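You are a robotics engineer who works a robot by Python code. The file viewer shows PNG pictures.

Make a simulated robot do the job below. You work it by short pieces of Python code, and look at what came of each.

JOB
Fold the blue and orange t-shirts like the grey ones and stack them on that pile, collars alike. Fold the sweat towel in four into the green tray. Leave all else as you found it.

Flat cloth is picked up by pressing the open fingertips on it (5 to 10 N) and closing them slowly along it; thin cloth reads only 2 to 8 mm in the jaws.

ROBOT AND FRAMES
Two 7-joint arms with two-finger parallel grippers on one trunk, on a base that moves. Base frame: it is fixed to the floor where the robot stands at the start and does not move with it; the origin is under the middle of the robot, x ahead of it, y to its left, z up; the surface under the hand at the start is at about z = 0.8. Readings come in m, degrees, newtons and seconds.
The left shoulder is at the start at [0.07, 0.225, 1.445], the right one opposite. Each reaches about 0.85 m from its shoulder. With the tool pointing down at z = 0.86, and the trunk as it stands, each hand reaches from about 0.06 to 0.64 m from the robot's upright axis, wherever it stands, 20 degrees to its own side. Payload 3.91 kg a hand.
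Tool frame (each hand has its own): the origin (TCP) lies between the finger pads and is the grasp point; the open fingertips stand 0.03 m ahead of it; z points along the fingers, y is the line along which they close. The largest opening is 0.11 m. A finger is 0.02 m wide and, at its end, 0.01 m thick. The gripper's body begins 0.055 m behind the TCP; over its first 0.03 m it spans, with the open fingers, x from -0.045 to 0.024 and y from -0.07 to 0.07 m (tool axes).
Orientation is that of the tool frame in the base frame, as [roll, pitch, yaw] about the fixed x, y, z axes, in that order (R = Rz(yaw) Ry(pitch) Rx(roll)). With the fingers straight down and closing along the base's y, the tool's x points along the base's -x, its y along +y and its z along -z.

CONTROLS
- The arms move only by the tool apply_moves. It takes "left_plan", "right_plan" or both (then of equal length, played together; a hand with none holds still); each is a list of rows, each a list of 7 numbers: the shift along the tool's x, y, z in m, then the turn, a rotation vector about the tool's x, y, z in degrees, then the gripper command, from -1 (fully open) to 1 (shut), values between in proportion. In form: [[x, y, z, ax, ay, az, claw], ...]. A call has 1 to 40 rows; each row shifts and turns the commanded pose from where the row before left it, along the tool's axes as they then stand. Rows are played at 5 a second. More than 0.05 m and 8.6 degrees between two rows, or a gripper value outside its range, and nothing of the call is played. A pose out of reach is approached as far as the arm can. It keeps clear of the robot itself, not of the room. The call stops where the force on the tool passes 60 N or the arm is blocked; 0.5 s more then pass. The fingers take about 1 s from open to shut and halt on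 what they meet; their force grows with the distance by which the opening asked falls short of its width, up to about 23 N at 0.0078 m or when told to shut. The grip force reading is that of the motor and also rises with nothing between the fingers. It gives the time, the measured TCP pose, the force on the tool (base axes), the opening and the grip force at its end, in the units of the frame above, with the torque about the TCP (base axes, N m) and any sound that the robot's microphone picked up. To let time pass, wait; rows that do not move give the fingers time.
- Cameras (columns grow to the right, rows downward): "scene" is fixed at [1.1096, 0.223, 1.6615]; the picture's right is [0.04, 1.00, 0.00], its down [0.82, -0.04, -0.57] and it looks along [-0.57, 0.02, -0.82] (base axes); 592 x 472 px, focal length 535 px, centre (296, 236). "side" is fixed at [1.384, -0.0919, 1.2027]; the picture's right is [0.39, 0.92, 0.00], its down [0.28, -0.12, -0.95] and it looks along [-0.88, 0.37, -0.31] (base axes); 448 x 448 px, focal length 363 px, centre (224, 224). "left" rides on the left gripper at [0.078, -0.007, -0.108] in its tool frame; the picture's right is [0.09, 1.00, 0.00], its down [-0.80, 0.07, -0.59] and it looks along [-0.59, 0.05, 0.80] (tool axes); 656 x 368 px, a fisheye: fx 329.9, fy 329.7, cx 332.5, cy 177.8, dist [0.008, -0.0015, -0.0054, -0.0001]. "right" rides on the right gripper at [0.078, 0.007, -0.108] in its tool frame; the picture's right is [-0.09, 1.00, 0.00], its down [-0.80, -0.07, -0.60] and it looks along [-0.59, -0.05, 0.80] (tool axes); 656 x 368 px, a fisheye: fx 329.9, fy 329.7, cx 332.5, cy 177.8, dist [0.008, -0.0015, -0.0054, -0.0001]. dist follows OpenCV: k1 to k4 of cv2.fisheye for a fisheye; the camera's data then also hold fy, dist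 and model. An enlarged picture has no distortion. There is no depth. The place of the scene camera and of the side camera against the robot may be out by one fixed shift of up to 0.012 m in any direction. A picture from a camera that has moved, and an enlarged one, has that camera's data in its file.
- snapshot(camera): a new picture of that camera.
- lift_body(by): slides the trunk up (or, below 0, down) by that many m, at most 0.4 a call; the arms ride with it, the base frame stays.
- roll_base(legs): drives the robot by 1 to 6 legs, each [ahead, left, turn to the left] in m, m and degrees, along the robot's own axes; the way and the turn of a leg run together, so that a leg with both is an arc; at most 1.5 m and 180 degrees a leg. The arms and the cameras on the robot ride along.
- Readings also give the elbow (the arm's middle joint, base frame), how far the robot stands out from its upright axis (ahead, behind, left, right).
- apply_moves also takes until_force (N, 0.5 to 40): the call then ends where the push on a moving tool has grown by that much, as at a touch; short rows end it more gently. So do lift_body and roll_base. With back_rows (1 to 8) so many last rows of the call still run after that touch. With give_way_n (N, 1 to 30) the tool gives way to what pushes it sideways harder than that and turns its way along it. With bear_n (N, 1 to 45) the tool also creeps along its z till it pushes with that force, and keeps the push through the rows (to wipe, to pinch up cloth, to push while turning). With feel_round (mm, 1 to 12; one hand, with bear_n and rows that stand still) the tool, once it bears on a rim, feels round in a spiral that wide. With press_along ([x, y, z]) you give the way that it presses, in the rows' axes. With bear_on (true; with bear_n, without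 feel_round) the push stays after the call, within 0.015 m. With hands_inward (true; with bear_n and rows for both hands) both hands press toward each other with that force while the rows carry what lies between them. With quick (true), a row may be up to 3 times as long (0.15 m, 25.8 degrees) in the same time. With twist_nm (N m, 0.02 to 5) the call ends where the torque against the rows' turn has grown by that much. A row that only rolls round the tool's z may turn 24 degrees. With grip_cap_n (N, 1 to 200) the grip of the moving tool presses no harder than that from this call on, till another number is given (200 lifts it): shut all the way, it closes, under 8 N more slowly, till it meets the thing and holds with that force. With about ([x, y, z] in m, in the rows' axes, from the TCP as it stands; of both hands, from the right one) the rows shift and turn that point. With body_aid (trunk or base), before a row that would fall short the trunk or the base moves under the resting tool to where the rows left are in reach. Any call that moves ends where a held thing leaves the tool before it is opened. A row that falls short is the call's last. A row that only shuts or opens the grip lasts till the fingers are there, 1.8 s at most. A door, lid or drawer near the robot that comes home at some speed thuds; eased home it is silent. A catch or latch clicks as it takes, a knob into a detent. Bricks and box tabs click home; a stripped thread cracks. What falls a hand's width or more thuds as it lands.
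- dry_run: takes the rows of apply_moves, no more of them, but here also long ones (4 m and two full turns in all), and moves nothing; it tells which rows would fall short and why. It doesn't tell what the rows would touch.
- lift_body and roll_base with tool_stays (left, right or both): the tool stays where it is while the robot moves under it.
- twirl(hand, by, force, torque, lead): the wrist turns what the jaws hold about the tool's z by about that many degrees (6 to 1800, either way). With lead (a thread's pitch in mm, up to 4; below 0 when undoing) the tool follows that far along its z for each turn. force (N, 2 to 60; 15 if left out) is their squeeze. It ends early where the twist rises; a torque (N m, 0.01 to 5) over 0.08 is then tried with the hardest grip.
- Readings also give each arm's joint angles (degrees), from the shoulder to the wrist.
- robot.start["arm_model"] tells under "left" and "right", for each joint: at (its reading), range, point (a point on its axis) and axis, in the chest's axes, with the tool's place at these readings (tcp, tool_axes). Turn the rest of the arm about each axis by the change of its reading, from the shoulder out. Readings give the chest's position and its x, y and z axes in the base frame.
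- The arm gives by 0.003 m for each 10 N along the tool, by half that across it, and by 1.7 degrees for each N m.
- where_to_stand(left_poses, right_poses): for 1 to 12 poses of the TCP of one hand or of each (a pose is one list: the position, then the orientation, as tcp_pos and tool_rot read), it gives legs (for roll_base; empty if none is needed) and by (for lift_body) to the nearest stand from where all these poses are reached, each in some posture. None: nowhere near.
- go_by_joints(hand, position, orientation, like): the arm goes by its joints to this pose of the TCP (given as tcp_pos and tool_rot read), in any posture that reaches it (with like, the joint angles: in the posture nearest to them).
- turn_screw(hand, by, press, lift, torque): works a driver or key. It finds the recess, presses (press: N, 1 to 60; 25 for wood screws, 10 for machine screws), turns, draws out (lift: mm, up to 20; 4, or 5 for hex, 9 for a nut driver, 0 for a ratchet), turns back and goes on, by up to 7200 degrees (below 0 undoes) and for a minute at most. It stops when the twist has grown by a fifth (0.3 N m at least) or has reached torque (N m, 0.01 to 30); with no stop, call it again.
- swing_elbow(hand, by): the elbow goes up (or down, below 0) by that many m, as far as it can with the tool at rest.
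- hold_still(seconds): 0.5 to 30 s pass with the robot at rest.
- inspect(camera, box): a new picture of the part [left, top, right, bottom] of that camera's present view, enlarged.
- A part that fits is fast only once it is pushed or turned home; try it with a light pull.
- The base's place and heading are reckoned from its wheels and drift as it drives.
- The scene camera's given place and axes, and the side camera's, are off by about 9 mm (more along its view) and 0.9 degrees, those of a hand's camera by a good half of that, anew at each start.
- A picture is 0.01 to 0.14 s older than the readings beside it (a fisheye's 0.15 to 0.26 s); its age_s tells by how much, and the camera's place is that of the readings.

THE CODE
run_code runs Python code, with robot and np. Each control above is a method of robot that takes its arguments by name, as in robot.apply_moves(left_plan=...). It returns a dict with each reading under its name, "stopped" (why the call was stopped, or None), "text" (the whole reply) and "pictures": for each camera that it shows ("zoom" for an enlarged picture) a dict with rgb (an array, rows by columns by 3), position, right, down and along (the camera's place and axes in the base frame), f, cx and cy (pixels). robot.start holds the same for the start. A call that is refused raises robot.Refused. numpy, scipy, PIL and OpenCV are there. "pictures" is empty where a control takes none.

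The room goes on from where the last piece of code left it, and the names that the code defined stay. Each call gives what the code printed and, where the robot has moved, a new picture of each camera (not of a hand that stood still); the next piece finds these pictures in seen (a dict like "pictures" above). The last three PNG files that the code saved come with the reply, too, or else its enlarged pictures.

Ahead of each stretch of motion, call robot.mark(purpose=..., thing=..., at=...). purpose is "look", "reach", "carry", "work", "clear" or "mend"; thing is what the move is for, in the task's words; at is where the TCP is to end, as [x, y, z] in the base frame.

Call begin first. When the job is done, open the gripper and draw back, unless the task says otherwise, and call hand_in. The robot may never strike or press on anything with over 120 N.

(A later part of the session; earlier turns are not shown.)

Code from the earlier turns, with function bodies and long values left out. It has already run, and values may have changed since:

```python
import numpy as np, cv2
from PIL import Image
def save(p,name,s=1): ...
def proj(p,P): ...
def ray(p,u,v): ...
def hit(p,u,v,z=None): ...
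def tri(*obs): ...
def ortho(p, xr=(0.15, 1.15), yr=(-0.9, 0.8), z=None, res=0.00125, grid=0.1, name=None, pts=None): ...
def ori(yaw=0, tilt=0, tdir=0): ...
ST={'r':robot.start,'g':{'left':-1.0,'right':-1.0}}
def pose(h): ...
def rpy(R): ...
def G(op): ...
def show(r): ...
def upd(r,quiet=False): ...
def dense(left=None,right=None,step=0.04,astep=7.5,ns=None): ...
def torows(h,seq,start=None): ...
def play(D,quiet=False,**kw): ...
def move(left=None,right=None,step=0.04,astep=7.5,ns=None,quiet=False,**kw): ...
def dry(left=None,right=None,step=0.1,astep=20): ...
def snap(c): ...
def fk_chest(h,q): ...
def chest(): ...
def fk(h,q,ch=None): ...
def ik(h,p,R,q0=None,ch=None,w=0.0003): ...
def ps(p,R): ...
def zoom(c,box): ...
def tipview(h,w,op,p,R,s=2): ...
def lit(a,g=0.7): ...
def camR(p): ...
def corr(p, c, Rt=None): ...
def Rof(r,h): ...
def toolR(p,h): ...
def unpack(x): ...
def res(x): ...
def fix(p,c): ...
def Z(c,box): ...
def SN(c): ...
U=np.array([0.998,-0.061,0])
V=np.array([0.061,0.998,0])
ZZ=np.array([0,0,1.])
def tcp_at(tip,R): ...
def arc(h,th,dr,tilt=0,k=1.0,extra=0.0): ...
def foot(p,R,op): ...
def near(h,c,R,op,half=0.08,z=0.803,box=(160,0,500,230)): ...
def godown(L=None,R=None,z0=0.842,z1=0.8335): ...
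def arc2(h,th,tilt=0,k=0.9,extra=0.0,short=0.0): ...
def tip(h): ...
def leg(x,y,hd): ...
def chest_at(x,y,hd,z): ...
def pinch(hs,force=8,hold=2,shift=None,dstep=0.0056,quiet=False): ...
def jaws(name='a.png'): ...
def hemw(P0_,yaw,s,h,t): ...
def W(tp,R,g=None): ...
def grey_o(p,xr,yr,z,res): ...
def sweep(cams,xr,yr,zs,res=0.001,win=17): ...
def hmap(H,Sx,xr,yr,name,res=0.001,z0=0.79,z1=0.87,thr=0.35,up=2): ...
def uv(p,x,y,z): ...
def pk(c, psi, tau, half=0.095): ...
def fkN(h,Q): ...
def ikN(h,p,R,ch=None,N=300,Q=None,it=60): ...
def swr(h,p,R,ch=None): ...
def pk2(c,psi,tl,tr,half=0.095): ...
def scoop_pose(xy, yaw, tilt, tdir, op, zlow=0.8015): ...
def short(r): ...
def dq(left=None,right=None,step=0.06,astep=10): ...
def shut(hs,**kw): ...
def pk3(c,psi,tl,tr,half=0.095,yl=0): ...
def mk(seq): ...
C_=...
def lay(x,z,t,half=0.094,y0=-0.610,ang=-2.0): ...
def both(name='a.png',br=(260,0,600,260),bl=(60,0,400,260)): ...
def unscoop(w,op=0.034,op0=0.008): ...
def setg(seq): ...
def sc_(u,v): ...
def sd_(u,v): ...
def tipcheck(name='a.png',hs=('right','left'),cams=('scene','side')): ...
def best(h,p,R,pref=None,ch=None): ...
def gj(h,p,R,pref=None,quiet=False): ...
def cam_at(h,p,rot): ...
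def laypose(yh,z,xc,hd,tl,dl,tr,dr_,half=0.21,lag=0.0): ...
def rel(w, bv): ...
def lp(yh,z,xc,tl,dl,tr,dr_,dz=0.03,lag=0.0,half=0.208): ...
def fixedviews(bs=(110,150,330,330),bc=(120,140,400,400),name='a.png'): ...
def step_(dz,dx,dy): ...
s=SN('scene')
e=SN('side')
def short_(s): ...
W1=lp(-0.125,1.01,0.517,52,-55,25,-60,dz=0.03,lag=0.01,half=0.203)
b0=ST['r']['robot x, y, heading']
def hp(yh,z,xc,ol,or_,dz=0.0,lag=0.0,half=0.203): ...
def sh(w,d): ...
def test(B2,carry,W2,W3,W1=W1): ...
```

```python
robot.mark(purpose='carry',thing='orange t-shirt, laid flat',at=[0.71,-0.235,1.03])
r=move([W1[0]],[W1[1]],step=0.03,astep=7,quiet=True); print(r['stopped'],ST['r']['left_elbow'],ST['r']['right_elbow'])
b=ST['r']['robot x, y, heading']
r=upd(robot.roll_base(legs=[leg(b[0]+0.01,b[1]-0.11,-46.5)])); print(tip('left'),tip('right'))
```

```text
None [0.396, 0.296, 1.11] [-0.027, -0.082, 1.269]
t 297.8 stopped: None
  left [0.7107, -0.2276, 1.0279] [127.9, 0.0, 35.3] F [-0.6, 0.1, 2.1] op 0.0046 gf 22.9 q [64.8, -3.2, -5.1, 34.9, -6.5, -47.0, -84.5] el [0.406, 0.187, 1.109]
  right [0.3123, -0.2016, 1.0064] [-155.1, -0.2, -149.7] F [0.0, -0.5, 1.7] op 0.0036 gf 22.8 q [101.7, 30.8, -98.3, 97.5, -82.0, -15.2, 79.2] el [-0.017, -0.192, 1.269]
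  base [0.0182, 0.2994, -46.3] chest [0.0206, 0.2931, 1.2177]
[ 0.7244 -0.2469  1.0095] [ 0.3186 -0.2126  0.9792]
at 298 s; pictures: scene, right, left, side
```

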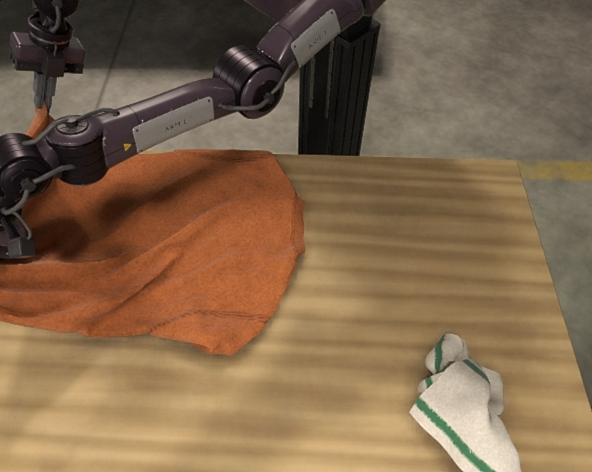

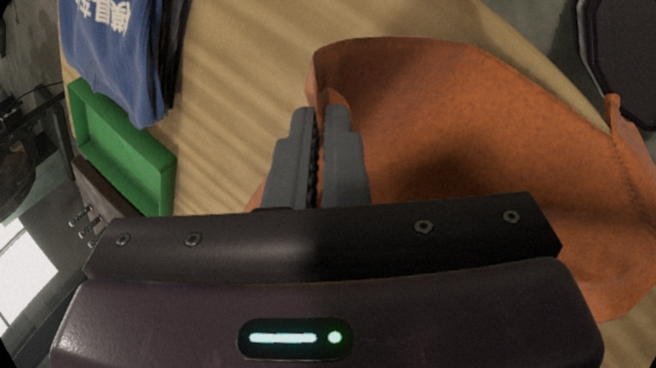

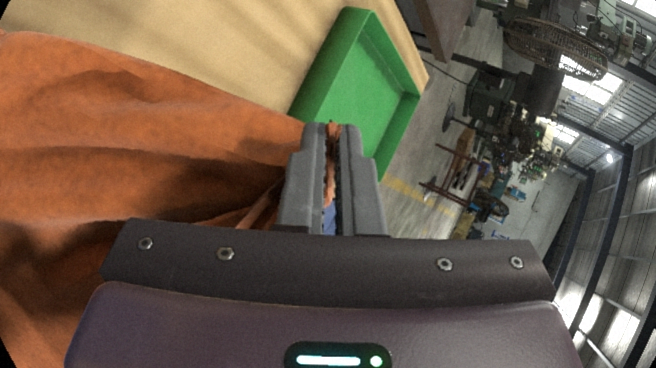

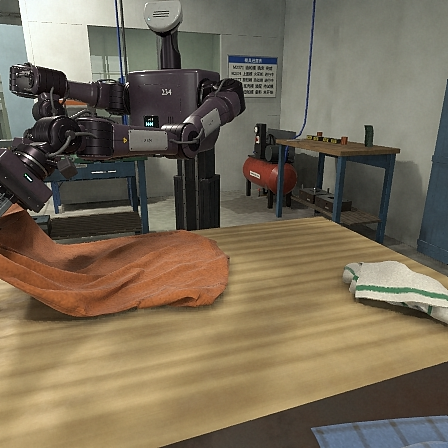

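```python
robot.mark(purpose='carry',thing='orange t-shirt, laid flat',at=[0.70,-0.37,0.852])
r=upd(robot.roll_base(legs=[leg(0.07,0.0,-35)],tool_stays='both')); print(tip('left'),tip('right'))
W2=hp(-0.30,0.91,0.53,(-165,32,-35),(5,8,-70),dz=0.02,lag=0.025)
W3=hp(-0.36,0.825,0.535,(-180,25,-5),(-3.5,15,86),lag=0.03)
print(dq([W2[0],W3[0]],[W2[1],W3[1]]))
```

```text
t 303.5 stopped: None
  left [0.7133, -0.2282, 1.0283] [127.8, 0.2, 35.4] F [0.0, 0.8, 1.7] op 0.0046 gf 22.8 q [31.3, -8.9, 13.0, 92.6, -32.6, -72.2, -84.9] el [0.358, 0.05, 0.975]
  right [0.3153, -0.2042, 1.0068] [-155.2, 0.0, -149.5] F [0.9, -1.0, 0.9] op 0.0036 gf 22.9 q [119.1, 9.3, -104.3, 129.1, -84.1, 0.4, 139.2] el [0.167, -0.354, 1.36]
  base [0.0543, 0.0486, -37.4] chest [0.0599, 0.0478, 1.2183]
   cut short: leg 1
[ 0.727  -0.2476  1.0099] [ 0.3217 -0.215   0.9796]
(7 rows) left hand would fall short: row 7 (row 7: the arm is stretched; short by 0.03 m and 7.0 degrees; no clear posture reaches the last pose from here; it does with the base 0.1 m ahead and 0.0 to the left; with body_aid the robot looks for a place from which the rows are in reach)
at 304 s; pictures: scene, right, side
```

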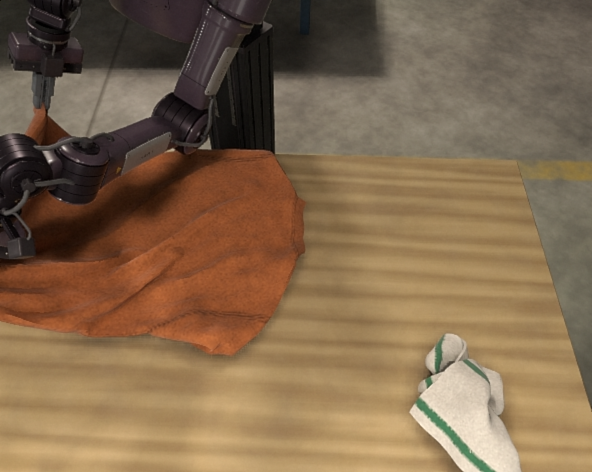

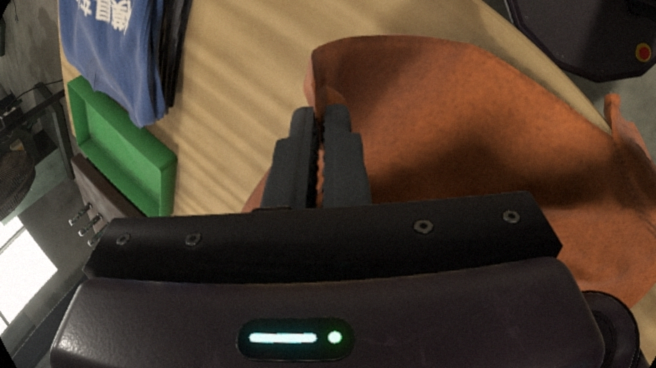

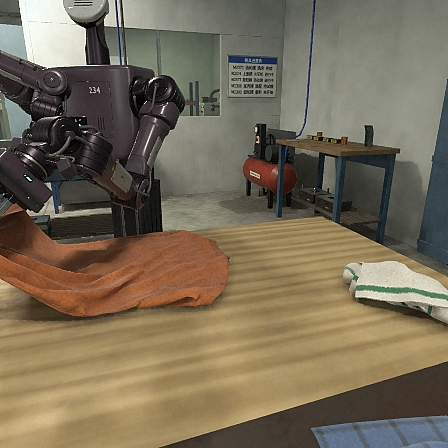

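```python
W2=hp(-0.285,0.91,0.535,(-165,35,-35),(5,8,-70),dz=0.02,lag=0.028)
W3=hp(-0.315,0.828,0.535,(-180,26,-5),(-3.5,15,86),lag=0.03)
s_=dq([W2[0],W3[0]],[W2[1],W3[1]]); print(s_)
if 'every row' in s_:
    r=move([W2[0],W3[0]],[W2[1],W3[1]],step=0.025,astep=6)
    print(tip('left'),tip('right'))
```

```text
(7 rows) every row is in reach
t 307.3 stopped: None
  left [0.7045, -0.3281, 0.8544] [177.4, -25.9, 0.9] F [0.6, 0.7, 1.7] op 0.0046 gf 23.2 q [64.1, -7.6, -36.2, 20.9, -16.5, -65.8, -98.9] el [0.434, -0.019, 1.104]
  right [0.3136, -0.2816, 0.8573] [165.0, 0.3, 176.3] F [-0.1, -0.3, -0.5] op 0.0036 gf 22.9 q [99.3, 36.9, -121.9, 108.6, -53.6, 10.7, 126.4] el [0.072, -0.454, 1.248]
  base [0.0542, 0.0488, -37.4] chest [0.06, 0.0462, 1.218]
   left joints allow a turn about the tool's z of: [80.0, -310.0] | right joints allow a turn about the tool's z of: [50.0, -310.0]
[ 0.7176 -0.3293  0.8274] [ 0.3143 -0.2739  0.8283]
at 307 s; pictures: scene, right, left, side
```

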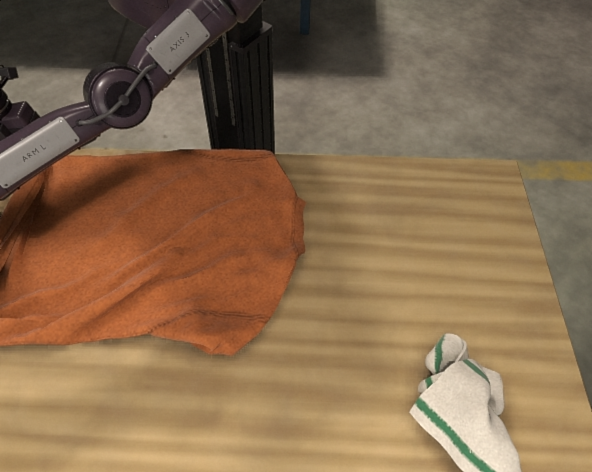

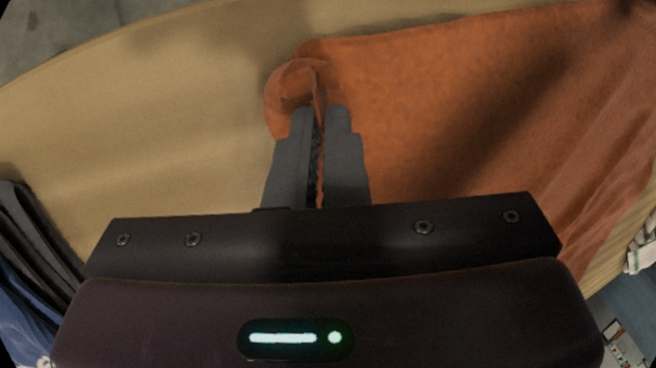

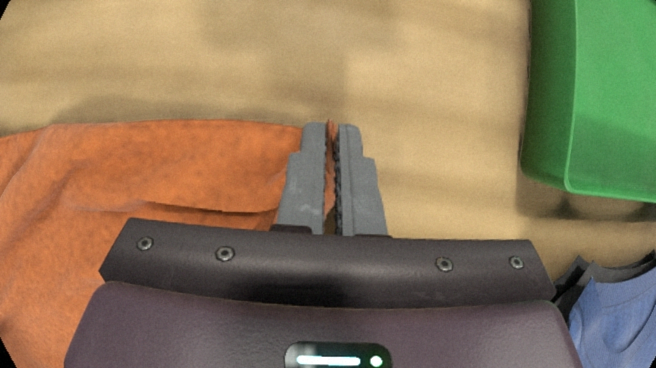

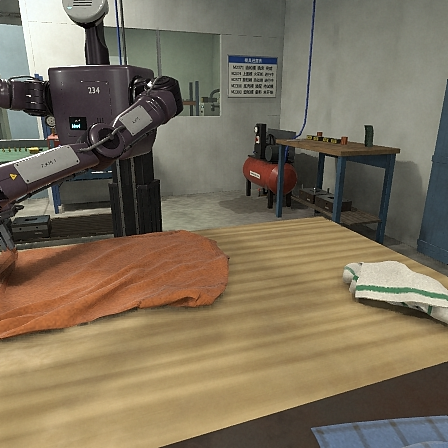

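```python
s=SN('scene'); ortho(s,name='o.png',xr=(0.15,0.9),yr=(-0.45,0.45),res=0.001,z=0.805)
a=Z('right',[0,0,656,368]); b=Z('left',[0,0,656,368])
oa=ortho(a,xr=(0.15,0.9),yr=(-0.5,0.3),res=0.00125,z=0.805); ob=ortho(b,xr=(0.15,0.9),yr=(-0.5,0.3),res=0.00125,z=0.805)
Image.fromarray(lit(np.hstack([oa,ob]))).save('a.png')
e=Z('side',[0,190,260,360]); Image.fromarray(lit(e['rgb'])).save('e.png')
```

```text
at 308 s; pictures: o.png, a.png, e.png
```

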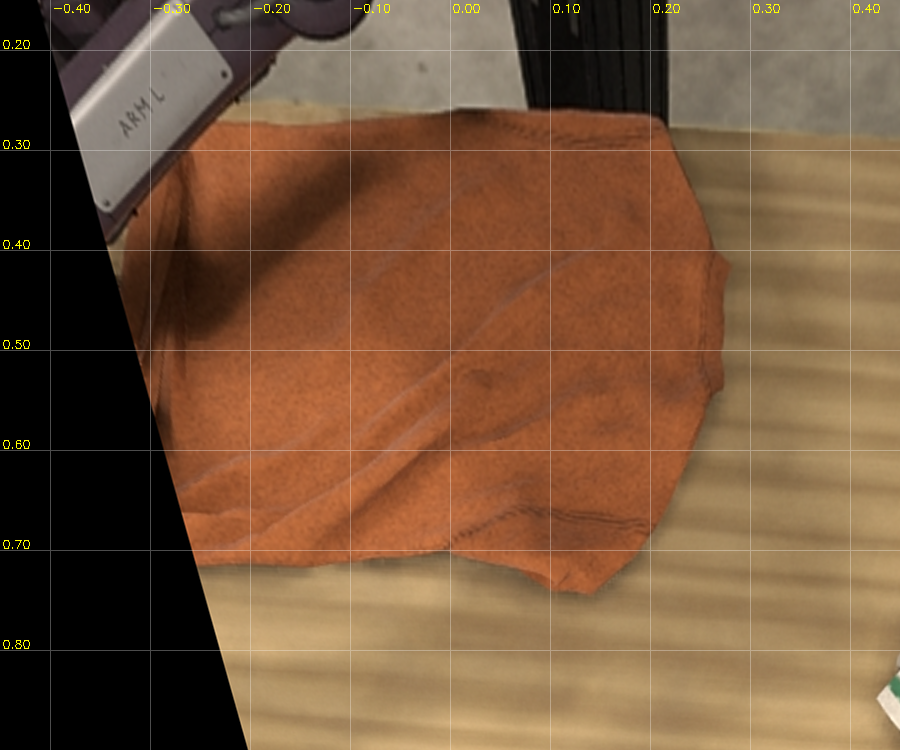

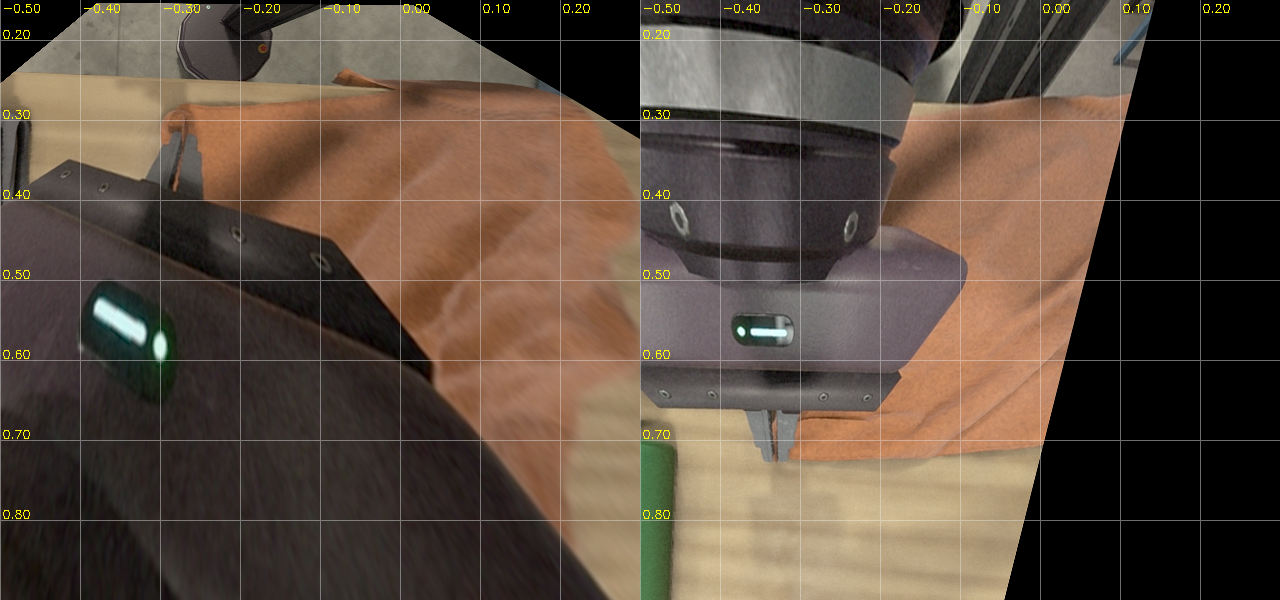

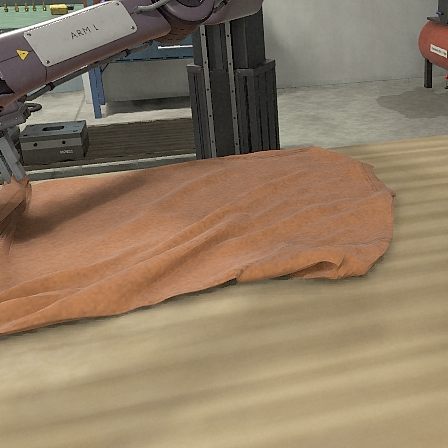

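```python
Rl=ori(-180,30,-8); Rr=ori(-3.5,22,86)
L1=(tcp_at((0.716,-0.342,0.819),Rl),Rl); R1=(tcp_at((0.305,-0.322,0.816),Rr),Rr)
s_=dq([L1],[R1]); print(s_)
if 'every row' in s_:
    r=move([L1],[R1],step=0.015,astep=5)
    s=SN('scene'); ortho(s,name='o.png',xr=(0.15,0.9),yr=(-0.45,0.45),res=0.001,z=0.805)
```

```text
(1 rows) every row is in reach
t 309.0 stopped: None
  left [0.7015, -0.3395, 0.8454] [175.9, -29.6, 1.0] F [0.3, 0.9, 2.3] op 0.0046 gf 22.7 q [62.5, -9.0, -39.1, 21.1, -9.3, -63.0, -102.2] el [0.425, -0.022, 1.095]
  right [0.3049, -0.3331, 0.8439] [157.9, 0.2, 176.5] F [0.5, 1.5, 0.2] op 0.0036 gf 23.0 q [98.6, 42.3, -125.7, 100.5, -50.3, 21.0, 114.5] el [0.045, -0.463, 1.241]
  base [0.0542, 0.0488, -37.4] chest [0.0596, 0.0458, 1.217]
   left joints allow a turn about the tool's z of: [80.0, -310.0] | right joints allow a turn about the tool's z of: [60.0, -290.0]
at 309 s; pictures: scene, right, left, side, o.png
```

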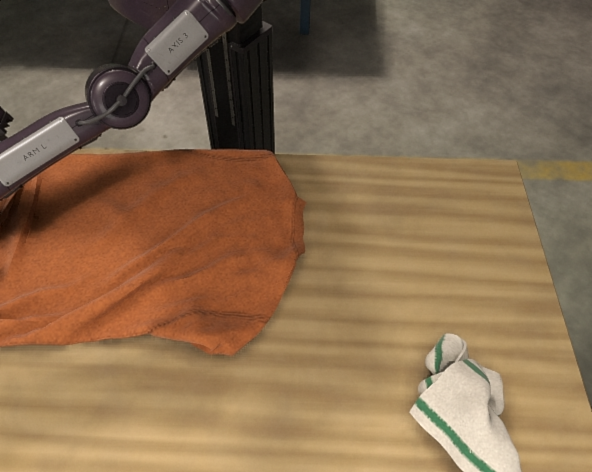

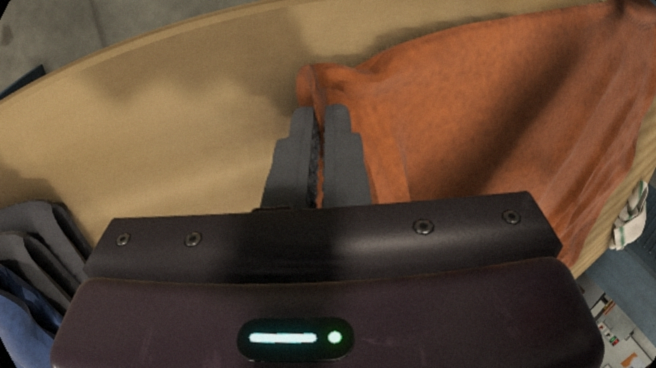

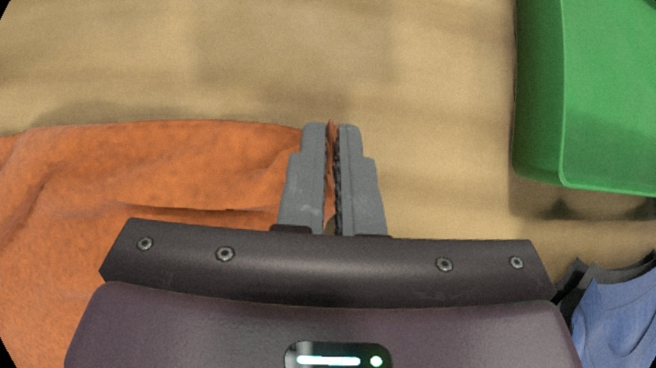

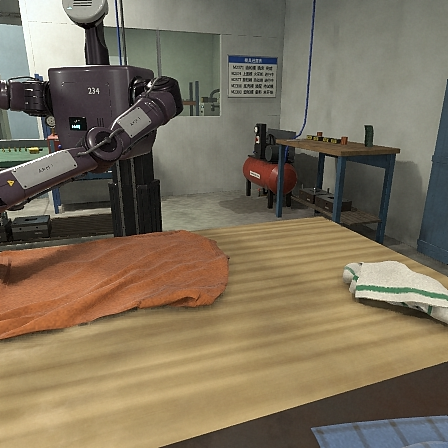

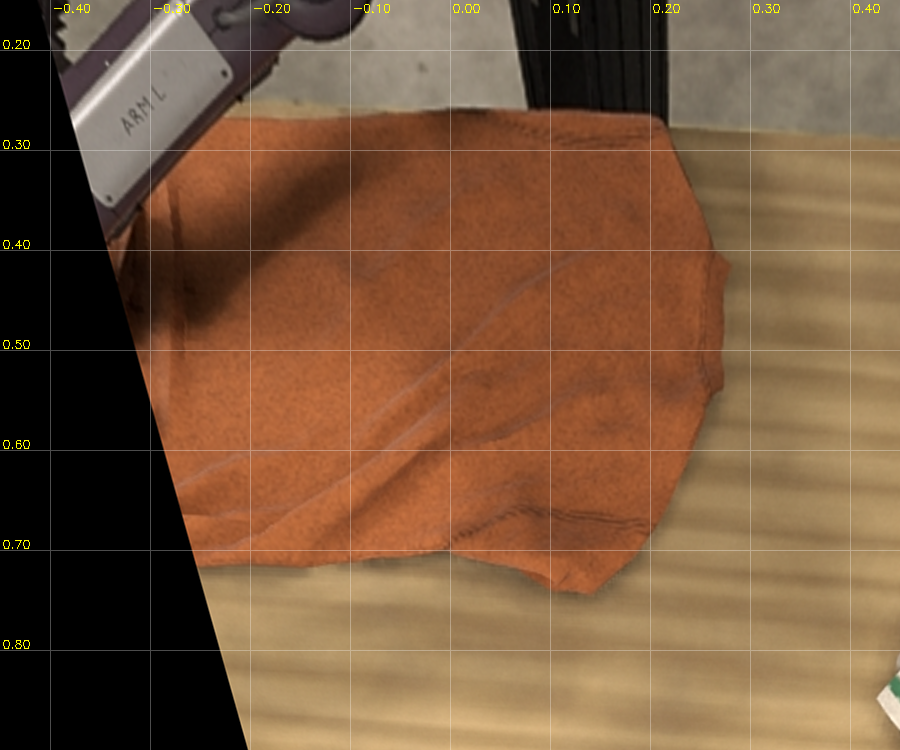

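```python
b=ST['r']['robot x, y, heading']
r=upd(robot.roll_base(legs=[leg(b[0]+0.012,b[1]-0.045,b[2])])); print(tip('left'),tip('right'))
s=SN('scene'); ortho(s,name='o.png',xr=(0.15,0.9),yr=(-0.45,0.45),res=0.001,z=0.805)
both('a.png',br=(220,20,480,220),bl=(160,60,420,260));
```

```text
t 310.9 stopped: None
  left [0.7135, -0.3848, 0.8452] [175.8, -29.9, 1.0] F [0.6, 0.4, 1.7] op 0.0046 gf 22.7 q [62.1, -8.7, -39.6, 21.9, -9.2, -63.2, -101.9] el [0.438, -0.066, 1.093]
  right [0.3171, -0.3784, 0.843] [157.9, 0.2, 176.5] F [1.5, -0.2, 0.5] op 0.0036 gf 23.2 q [98.6, 42.3, -125.7, 100.5, -50.3, 20.9, 114.5] el [0.058, -0.508, 1.24]
  base [0.0684, 0.0021, -37.2] chest [0.0719, -0.0001, 1.217]
[ 0.7285 -0.3867  0.8193] [ 0.3179 -0.3671  0.8152]
at 311 s; pictures: scene, right, left, side, o.png, a.png
```

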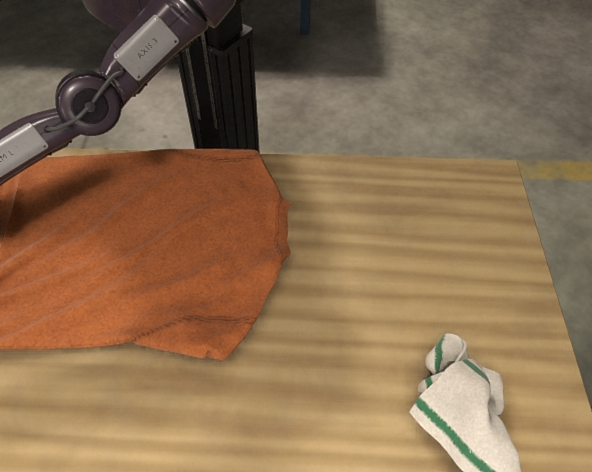

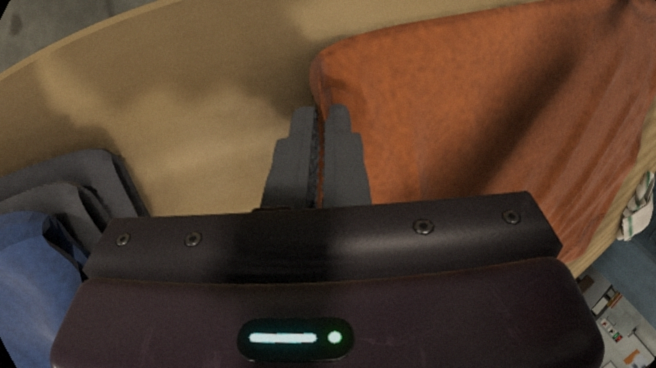

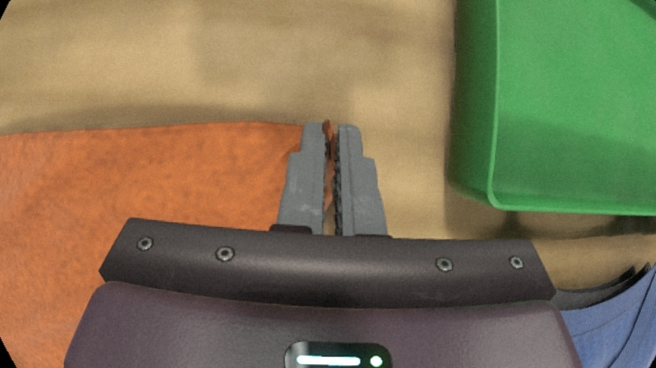

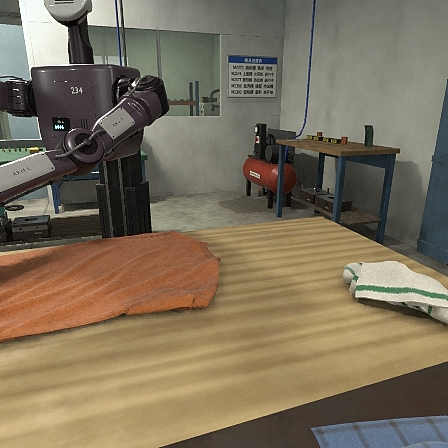

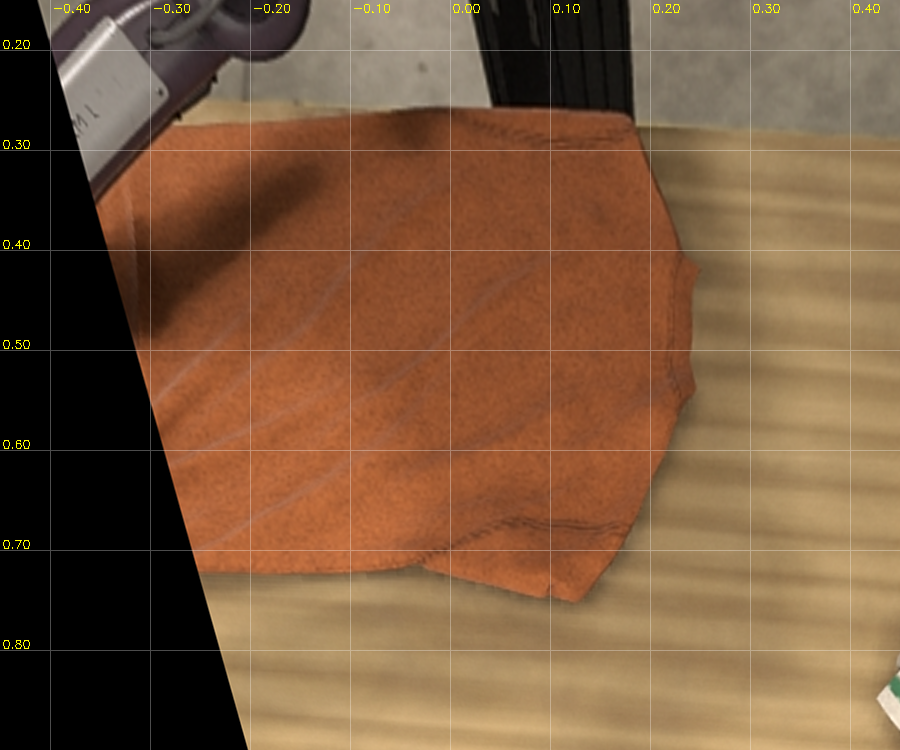

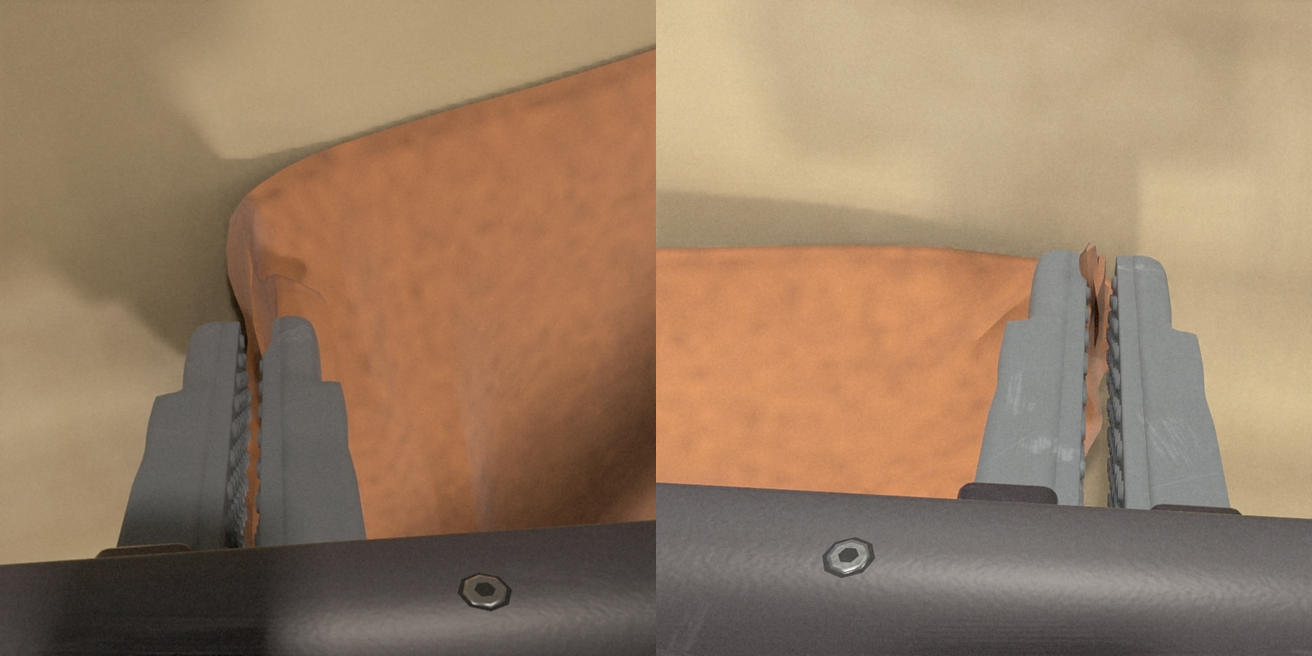

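```python
robot.mark(purpose='clear',thing='orange t-shirt',at=[0.71,-0.40,0.96])
pl,Rl=pose('left'); pr,Rr=pose('right')
r=move([(pl-V*0.004,Rl,G(0.032)),(pl-V*0.012,),(pl-V*0.013,),(pl-V*0.012+ZZ*0.04-U*0.01,)],[(pr-V*0.004,Rr,G(0.032)),(pr-V*0.012,),(pr-V*0.013,),(pr-V*0.014+ZZ*0.04,)],step=0.02,ns=[2,2,1,2],quiet=True)
print(r['stopped'],ST['r']['left_opening'],ST['r']['right_opening'])
r=upd(robot.lift_body(by=0.08))
both('a.png',br=(160,0,520,260),bl=(120,0,480,260));
```

```text
None 0.0315 0.0315
t 314.0 stopped: None
  left [0.7129, -0.393, 0.9239] [175.9, -29.9, 1.0] F [0.1, 1.0, 2.2] op 0.0315 gf 0.1 q [66.3, -14.5, -34.4, 10.0, 0.9, -58.5, -112.5] el [0.422, -0.09, 1.196]
  right [0.3166, -0.3907, 0.9227] [157.9, 0.2, 176.6] F [0.6, 0.5, -1.1] op 0.0315 gf 0.1 q [99.1, 42.6, -126.5, 99.1, -50.4, 22.2, 112.9] el [0.056, -0.508, 1.321]
  base [0.0684, 0.0022, -37.2] chest [0.0722, -0.0004, 1.2963]
at 314 s; pictures: scene, right, left, side, a.png
```

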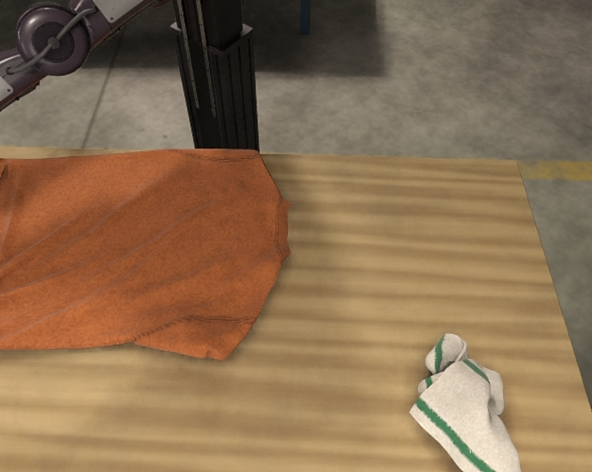

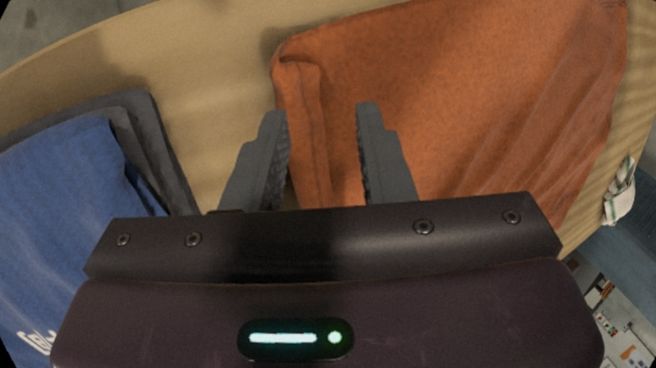

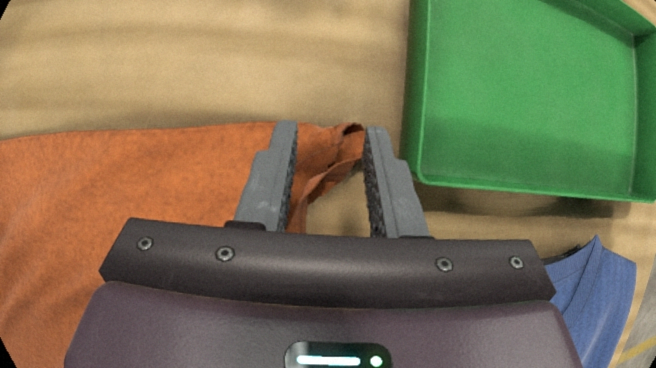

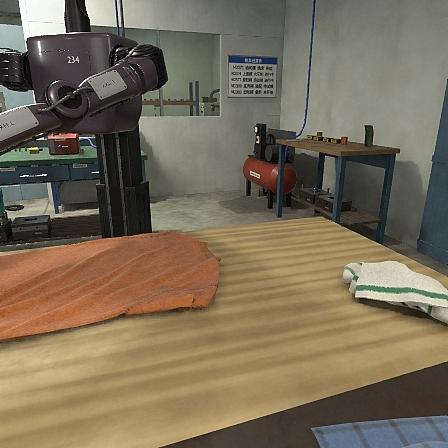

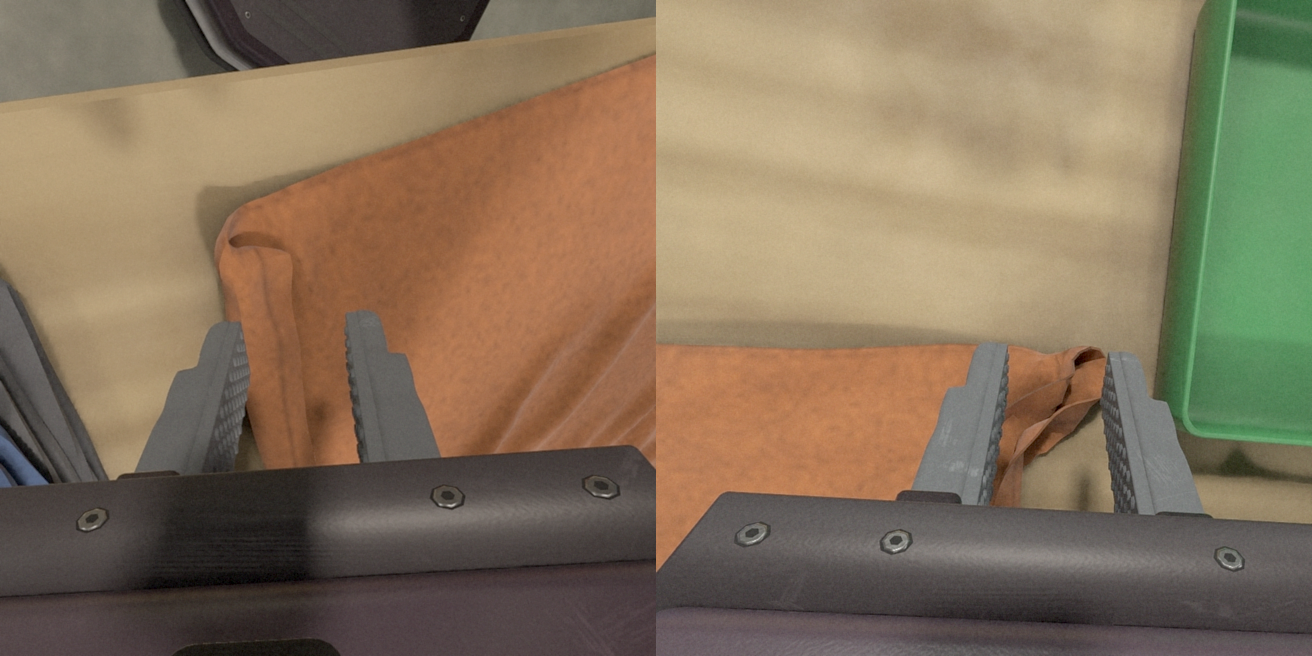

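```python
a=Z('right',[100,0,560,260]); b=Z('left',[100,0,560,260])
oa=ortho(a,xr=(0.2,0.5),yr=(-0.5,-0.2),res=0.0005,z=0.807,grid=0.05); ob=ortho(b,xr=(0.55,0.85),yr=(-0.5,-0.2),res=0.0005,z=0.807,grid=0.05)
Image.fromarray(lit(np.hstack([oa,ob]))).save('a.png')
s=Z('scene',[0,130,200,360]); ortho(s,name='o.png',xr=(0.2,0.8),yr=(-0.45,0.0),res=0.00075,z=0.807,grid=0.05);
```

```text
at 314 s; pictures: a.png, o.png
```

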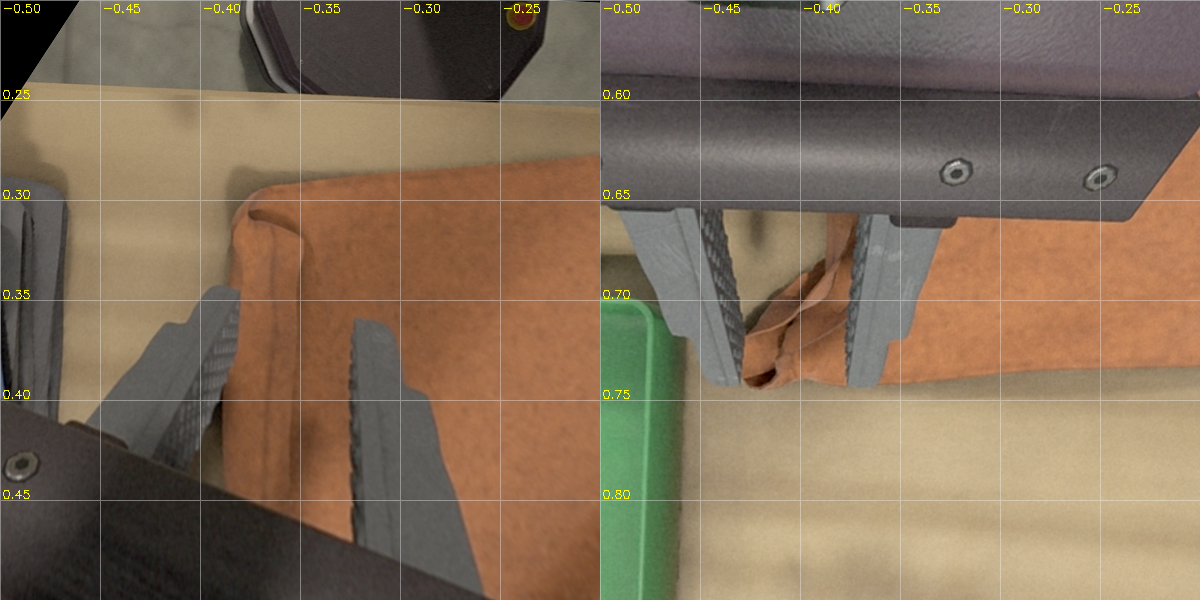

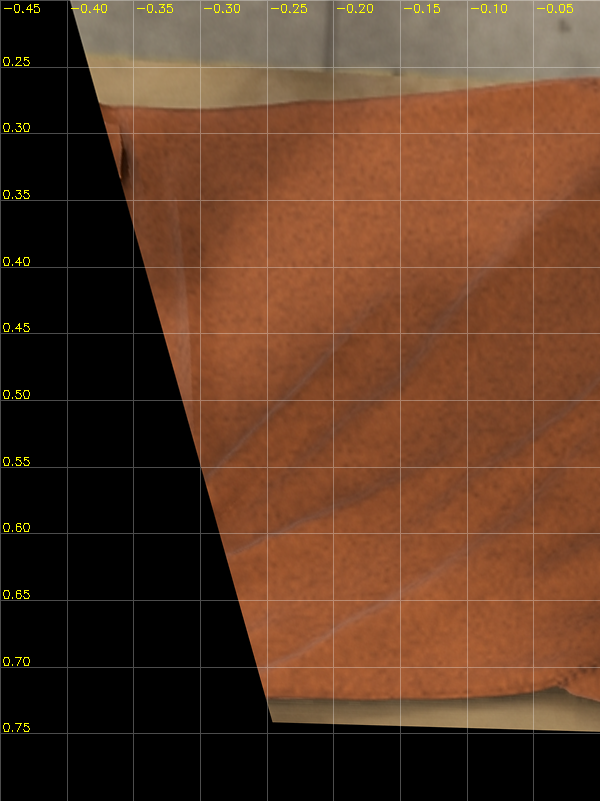

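```python
Rr=ori(30,0,0); Rl=ori(-165,24,-35)
def T_(t,R,g=None): return (tcp_at(t,R),R,g)
LS=[T_((0.58,-0.315,0.85),Rl,G(0.012)),T_((0.575,-0.315,0.809),Rl),T_((0.57,-0.43,0.8085),Rl),T_((0.57,-0.435,0.85),Rl)]
RS=[T_((0.37,-0.315,0.85),Rr,G(0.012)),T_((0.37,-0.315,0.807),Rr),T_((0.36,-0.44,0.8065),Rr),T_((0.36,-0.44,0.86),Rr)]
print(dq(LS,RS))
```

```text
(9 rows) every row is in reach
at 314 s; pictures: scene, side
```

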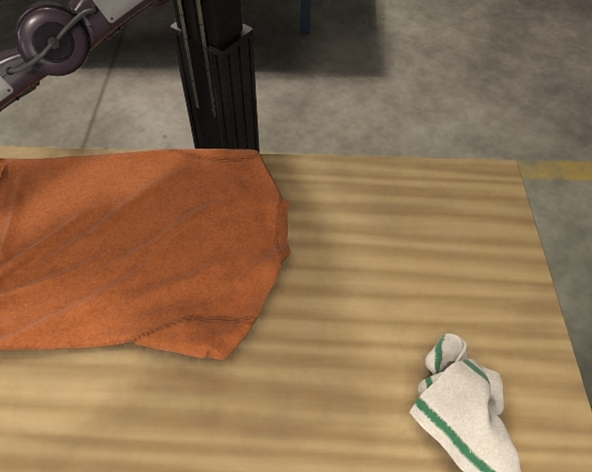

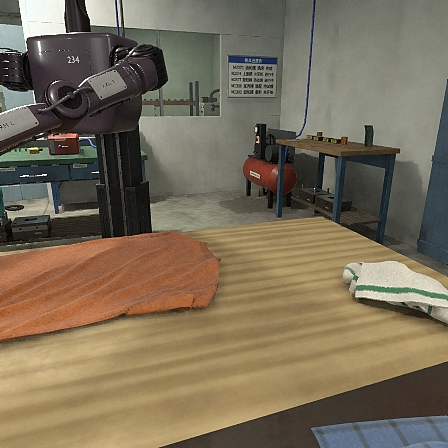

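```python
robot.mark(purpose='work',thing='orange t-shirt hem, smooth flat',at=[0.36,-0.44,0.89])
LS=[T_((0.58,-0.315,0.85),Rl,G(0.012)),T_((0.575,-0.315,0.8125),Rl),T_((0.57,-0.435,0.812),Rl),T_((0.575,-0.43,0.89),Rl)]
RS=[T_((0.37,-0.315,0.85),Rr,G(0.012)),T_((0.37,-0.315,0.807),Rr),T_((0.36,-0.44,0.8065),Rr),T_((0.36,-0.43,0.89),Rr)]
r=move(LS,RS,step=[0.035,0.013,0.015,0.03])
print(r['text'][:300])
a=Z('right',[100,0,560,260]); b=Z('left',[100,0,560,260])
oa=ortho(a,xr=(0.2,0.5),yr=(-0.5,-0.2),res=0.0005,z=0.807,grid=0.05); ob=ortho(b,xr=(0.5,0.8),yr=(-0.5,-0.2),res=0.0005,z=0.807,grid=0.05)
Image.fromarray(lit(np.hstack([oa,ob]))).save('a.png')
```

```text
t 319.0 stopped: None
  left [0.5624, -0.4188, 0.919] [161.3, -15.1, 17.4] F [0.7, 0.9, 1.1] op 0.0115 gf 0.0 q [40.3, -9.4, -35.1, 57.0, -4.8, -76.0, -87.3] el [0.384, -0.0281, 1.083]
  right [0.3594, -0.4298, 0.9205] [-179.8, -0.1, -149.9] F [1.1, 1.2, -0.2] op 0.0115 gf 0.0 q [96.9, 32.1, -121.1, 92.9, -62.4, 4.0, 83.0] el [0.109, -0.49, 1.318]
  base [0.0684, 0.0022, -37.2] chest [0.0716, 0.0004, 1.2963]
   left joints allow a turn about the tool's z of: [210.0, -30.0] | right joints allow a turn about the tool's z of: [100.0, -260.0]
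clock: 319.0
left_tcp_pos: [0.5624, -0.4188, 0.919]
left_tool_rot: [161.3, -15.1, 17.4]
left_contact_force: [0.7, 0.9, 1.1]
left_moment: [0.02, -0.04, 0.0]
left_opening: 0.0115
left_grasp_force: 0.0
left_joint angles: [40.3, -9.4, -35.1, 57.0, -4.8, -76.0, -87.3]
left_elbow: [0.384, -0.0281, 1.083]

Traceback (most recent call last):
  File "code117", line 9, in <module>
    Image.fromarray(lit(np.hstack([oa,ob]))).save('a.png')
                        ~~~~~~~~~^^^^^^^^^
ValueError: all the input array dimensions except for the concatenation axis must match exactly, but along dimension 0, the array at index 0 has size 600 and the array at index 1 has size 601
at 319 s; pictures: scene, right, left, side, 399_zoom.png, 400_zoom.png
```

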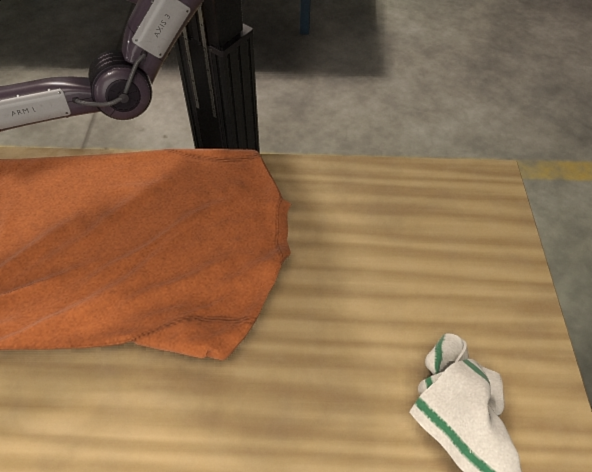

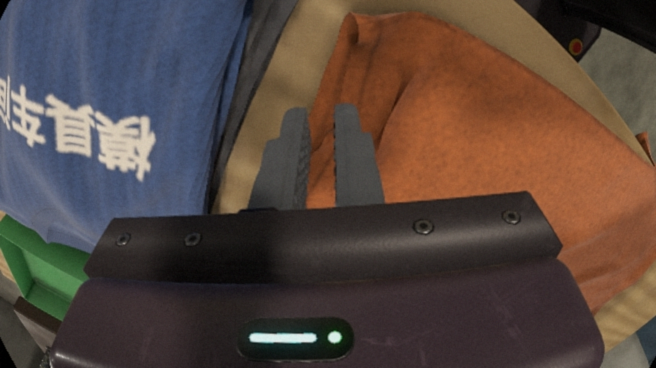

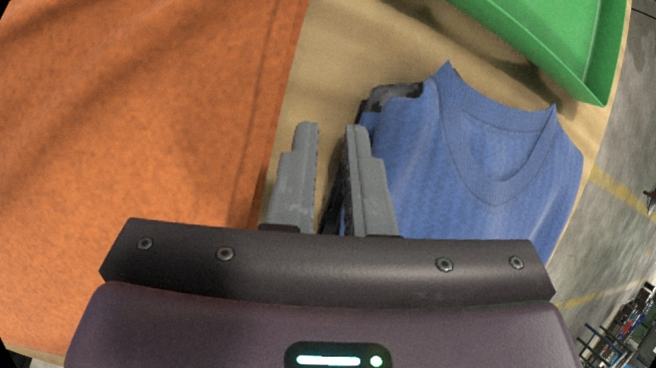

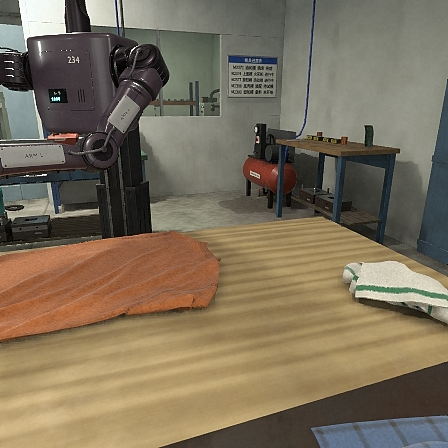

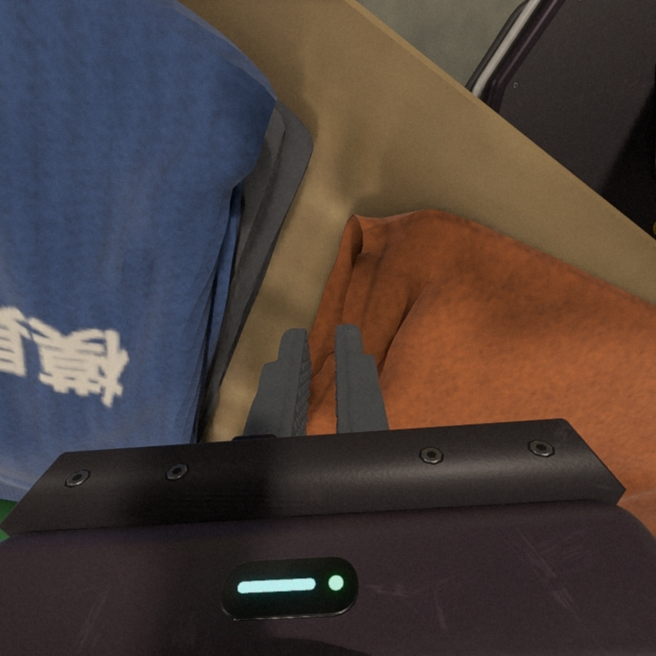

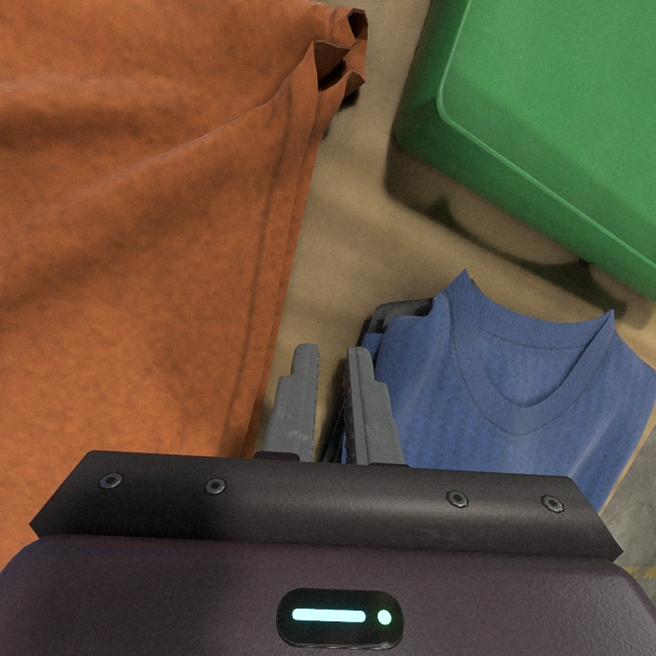

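```python
oa=ortho(a,xr=(0.2,0.5),yr=(-0.5,-0.2),res=0.0005,z=0.805,grid=0.05)[:600,:600]; ob=ortho(b,xr=(0.5,0.8),yr=(-0.5,-0.2),res=0.0005,z=0.805,grid=0.05)[:600,:600]
Image.fromarray(lit(np.hstack([oa,ob]))).save('a.png')
s=Z('scene',[100,130,330,380]); ortho(s,name='o.png',xr=(0.2,0.8),yr=(-0.15,0.3),res=0.0006,z=0.805,grid=0.05);
e=Z('side',[100,260,240,340]); Image.fromarray(lit(e['rgb'])).resize((896,896)).save('e.png')
```

```text
at 319 s; pictures: a.png, o.png, e.png
```

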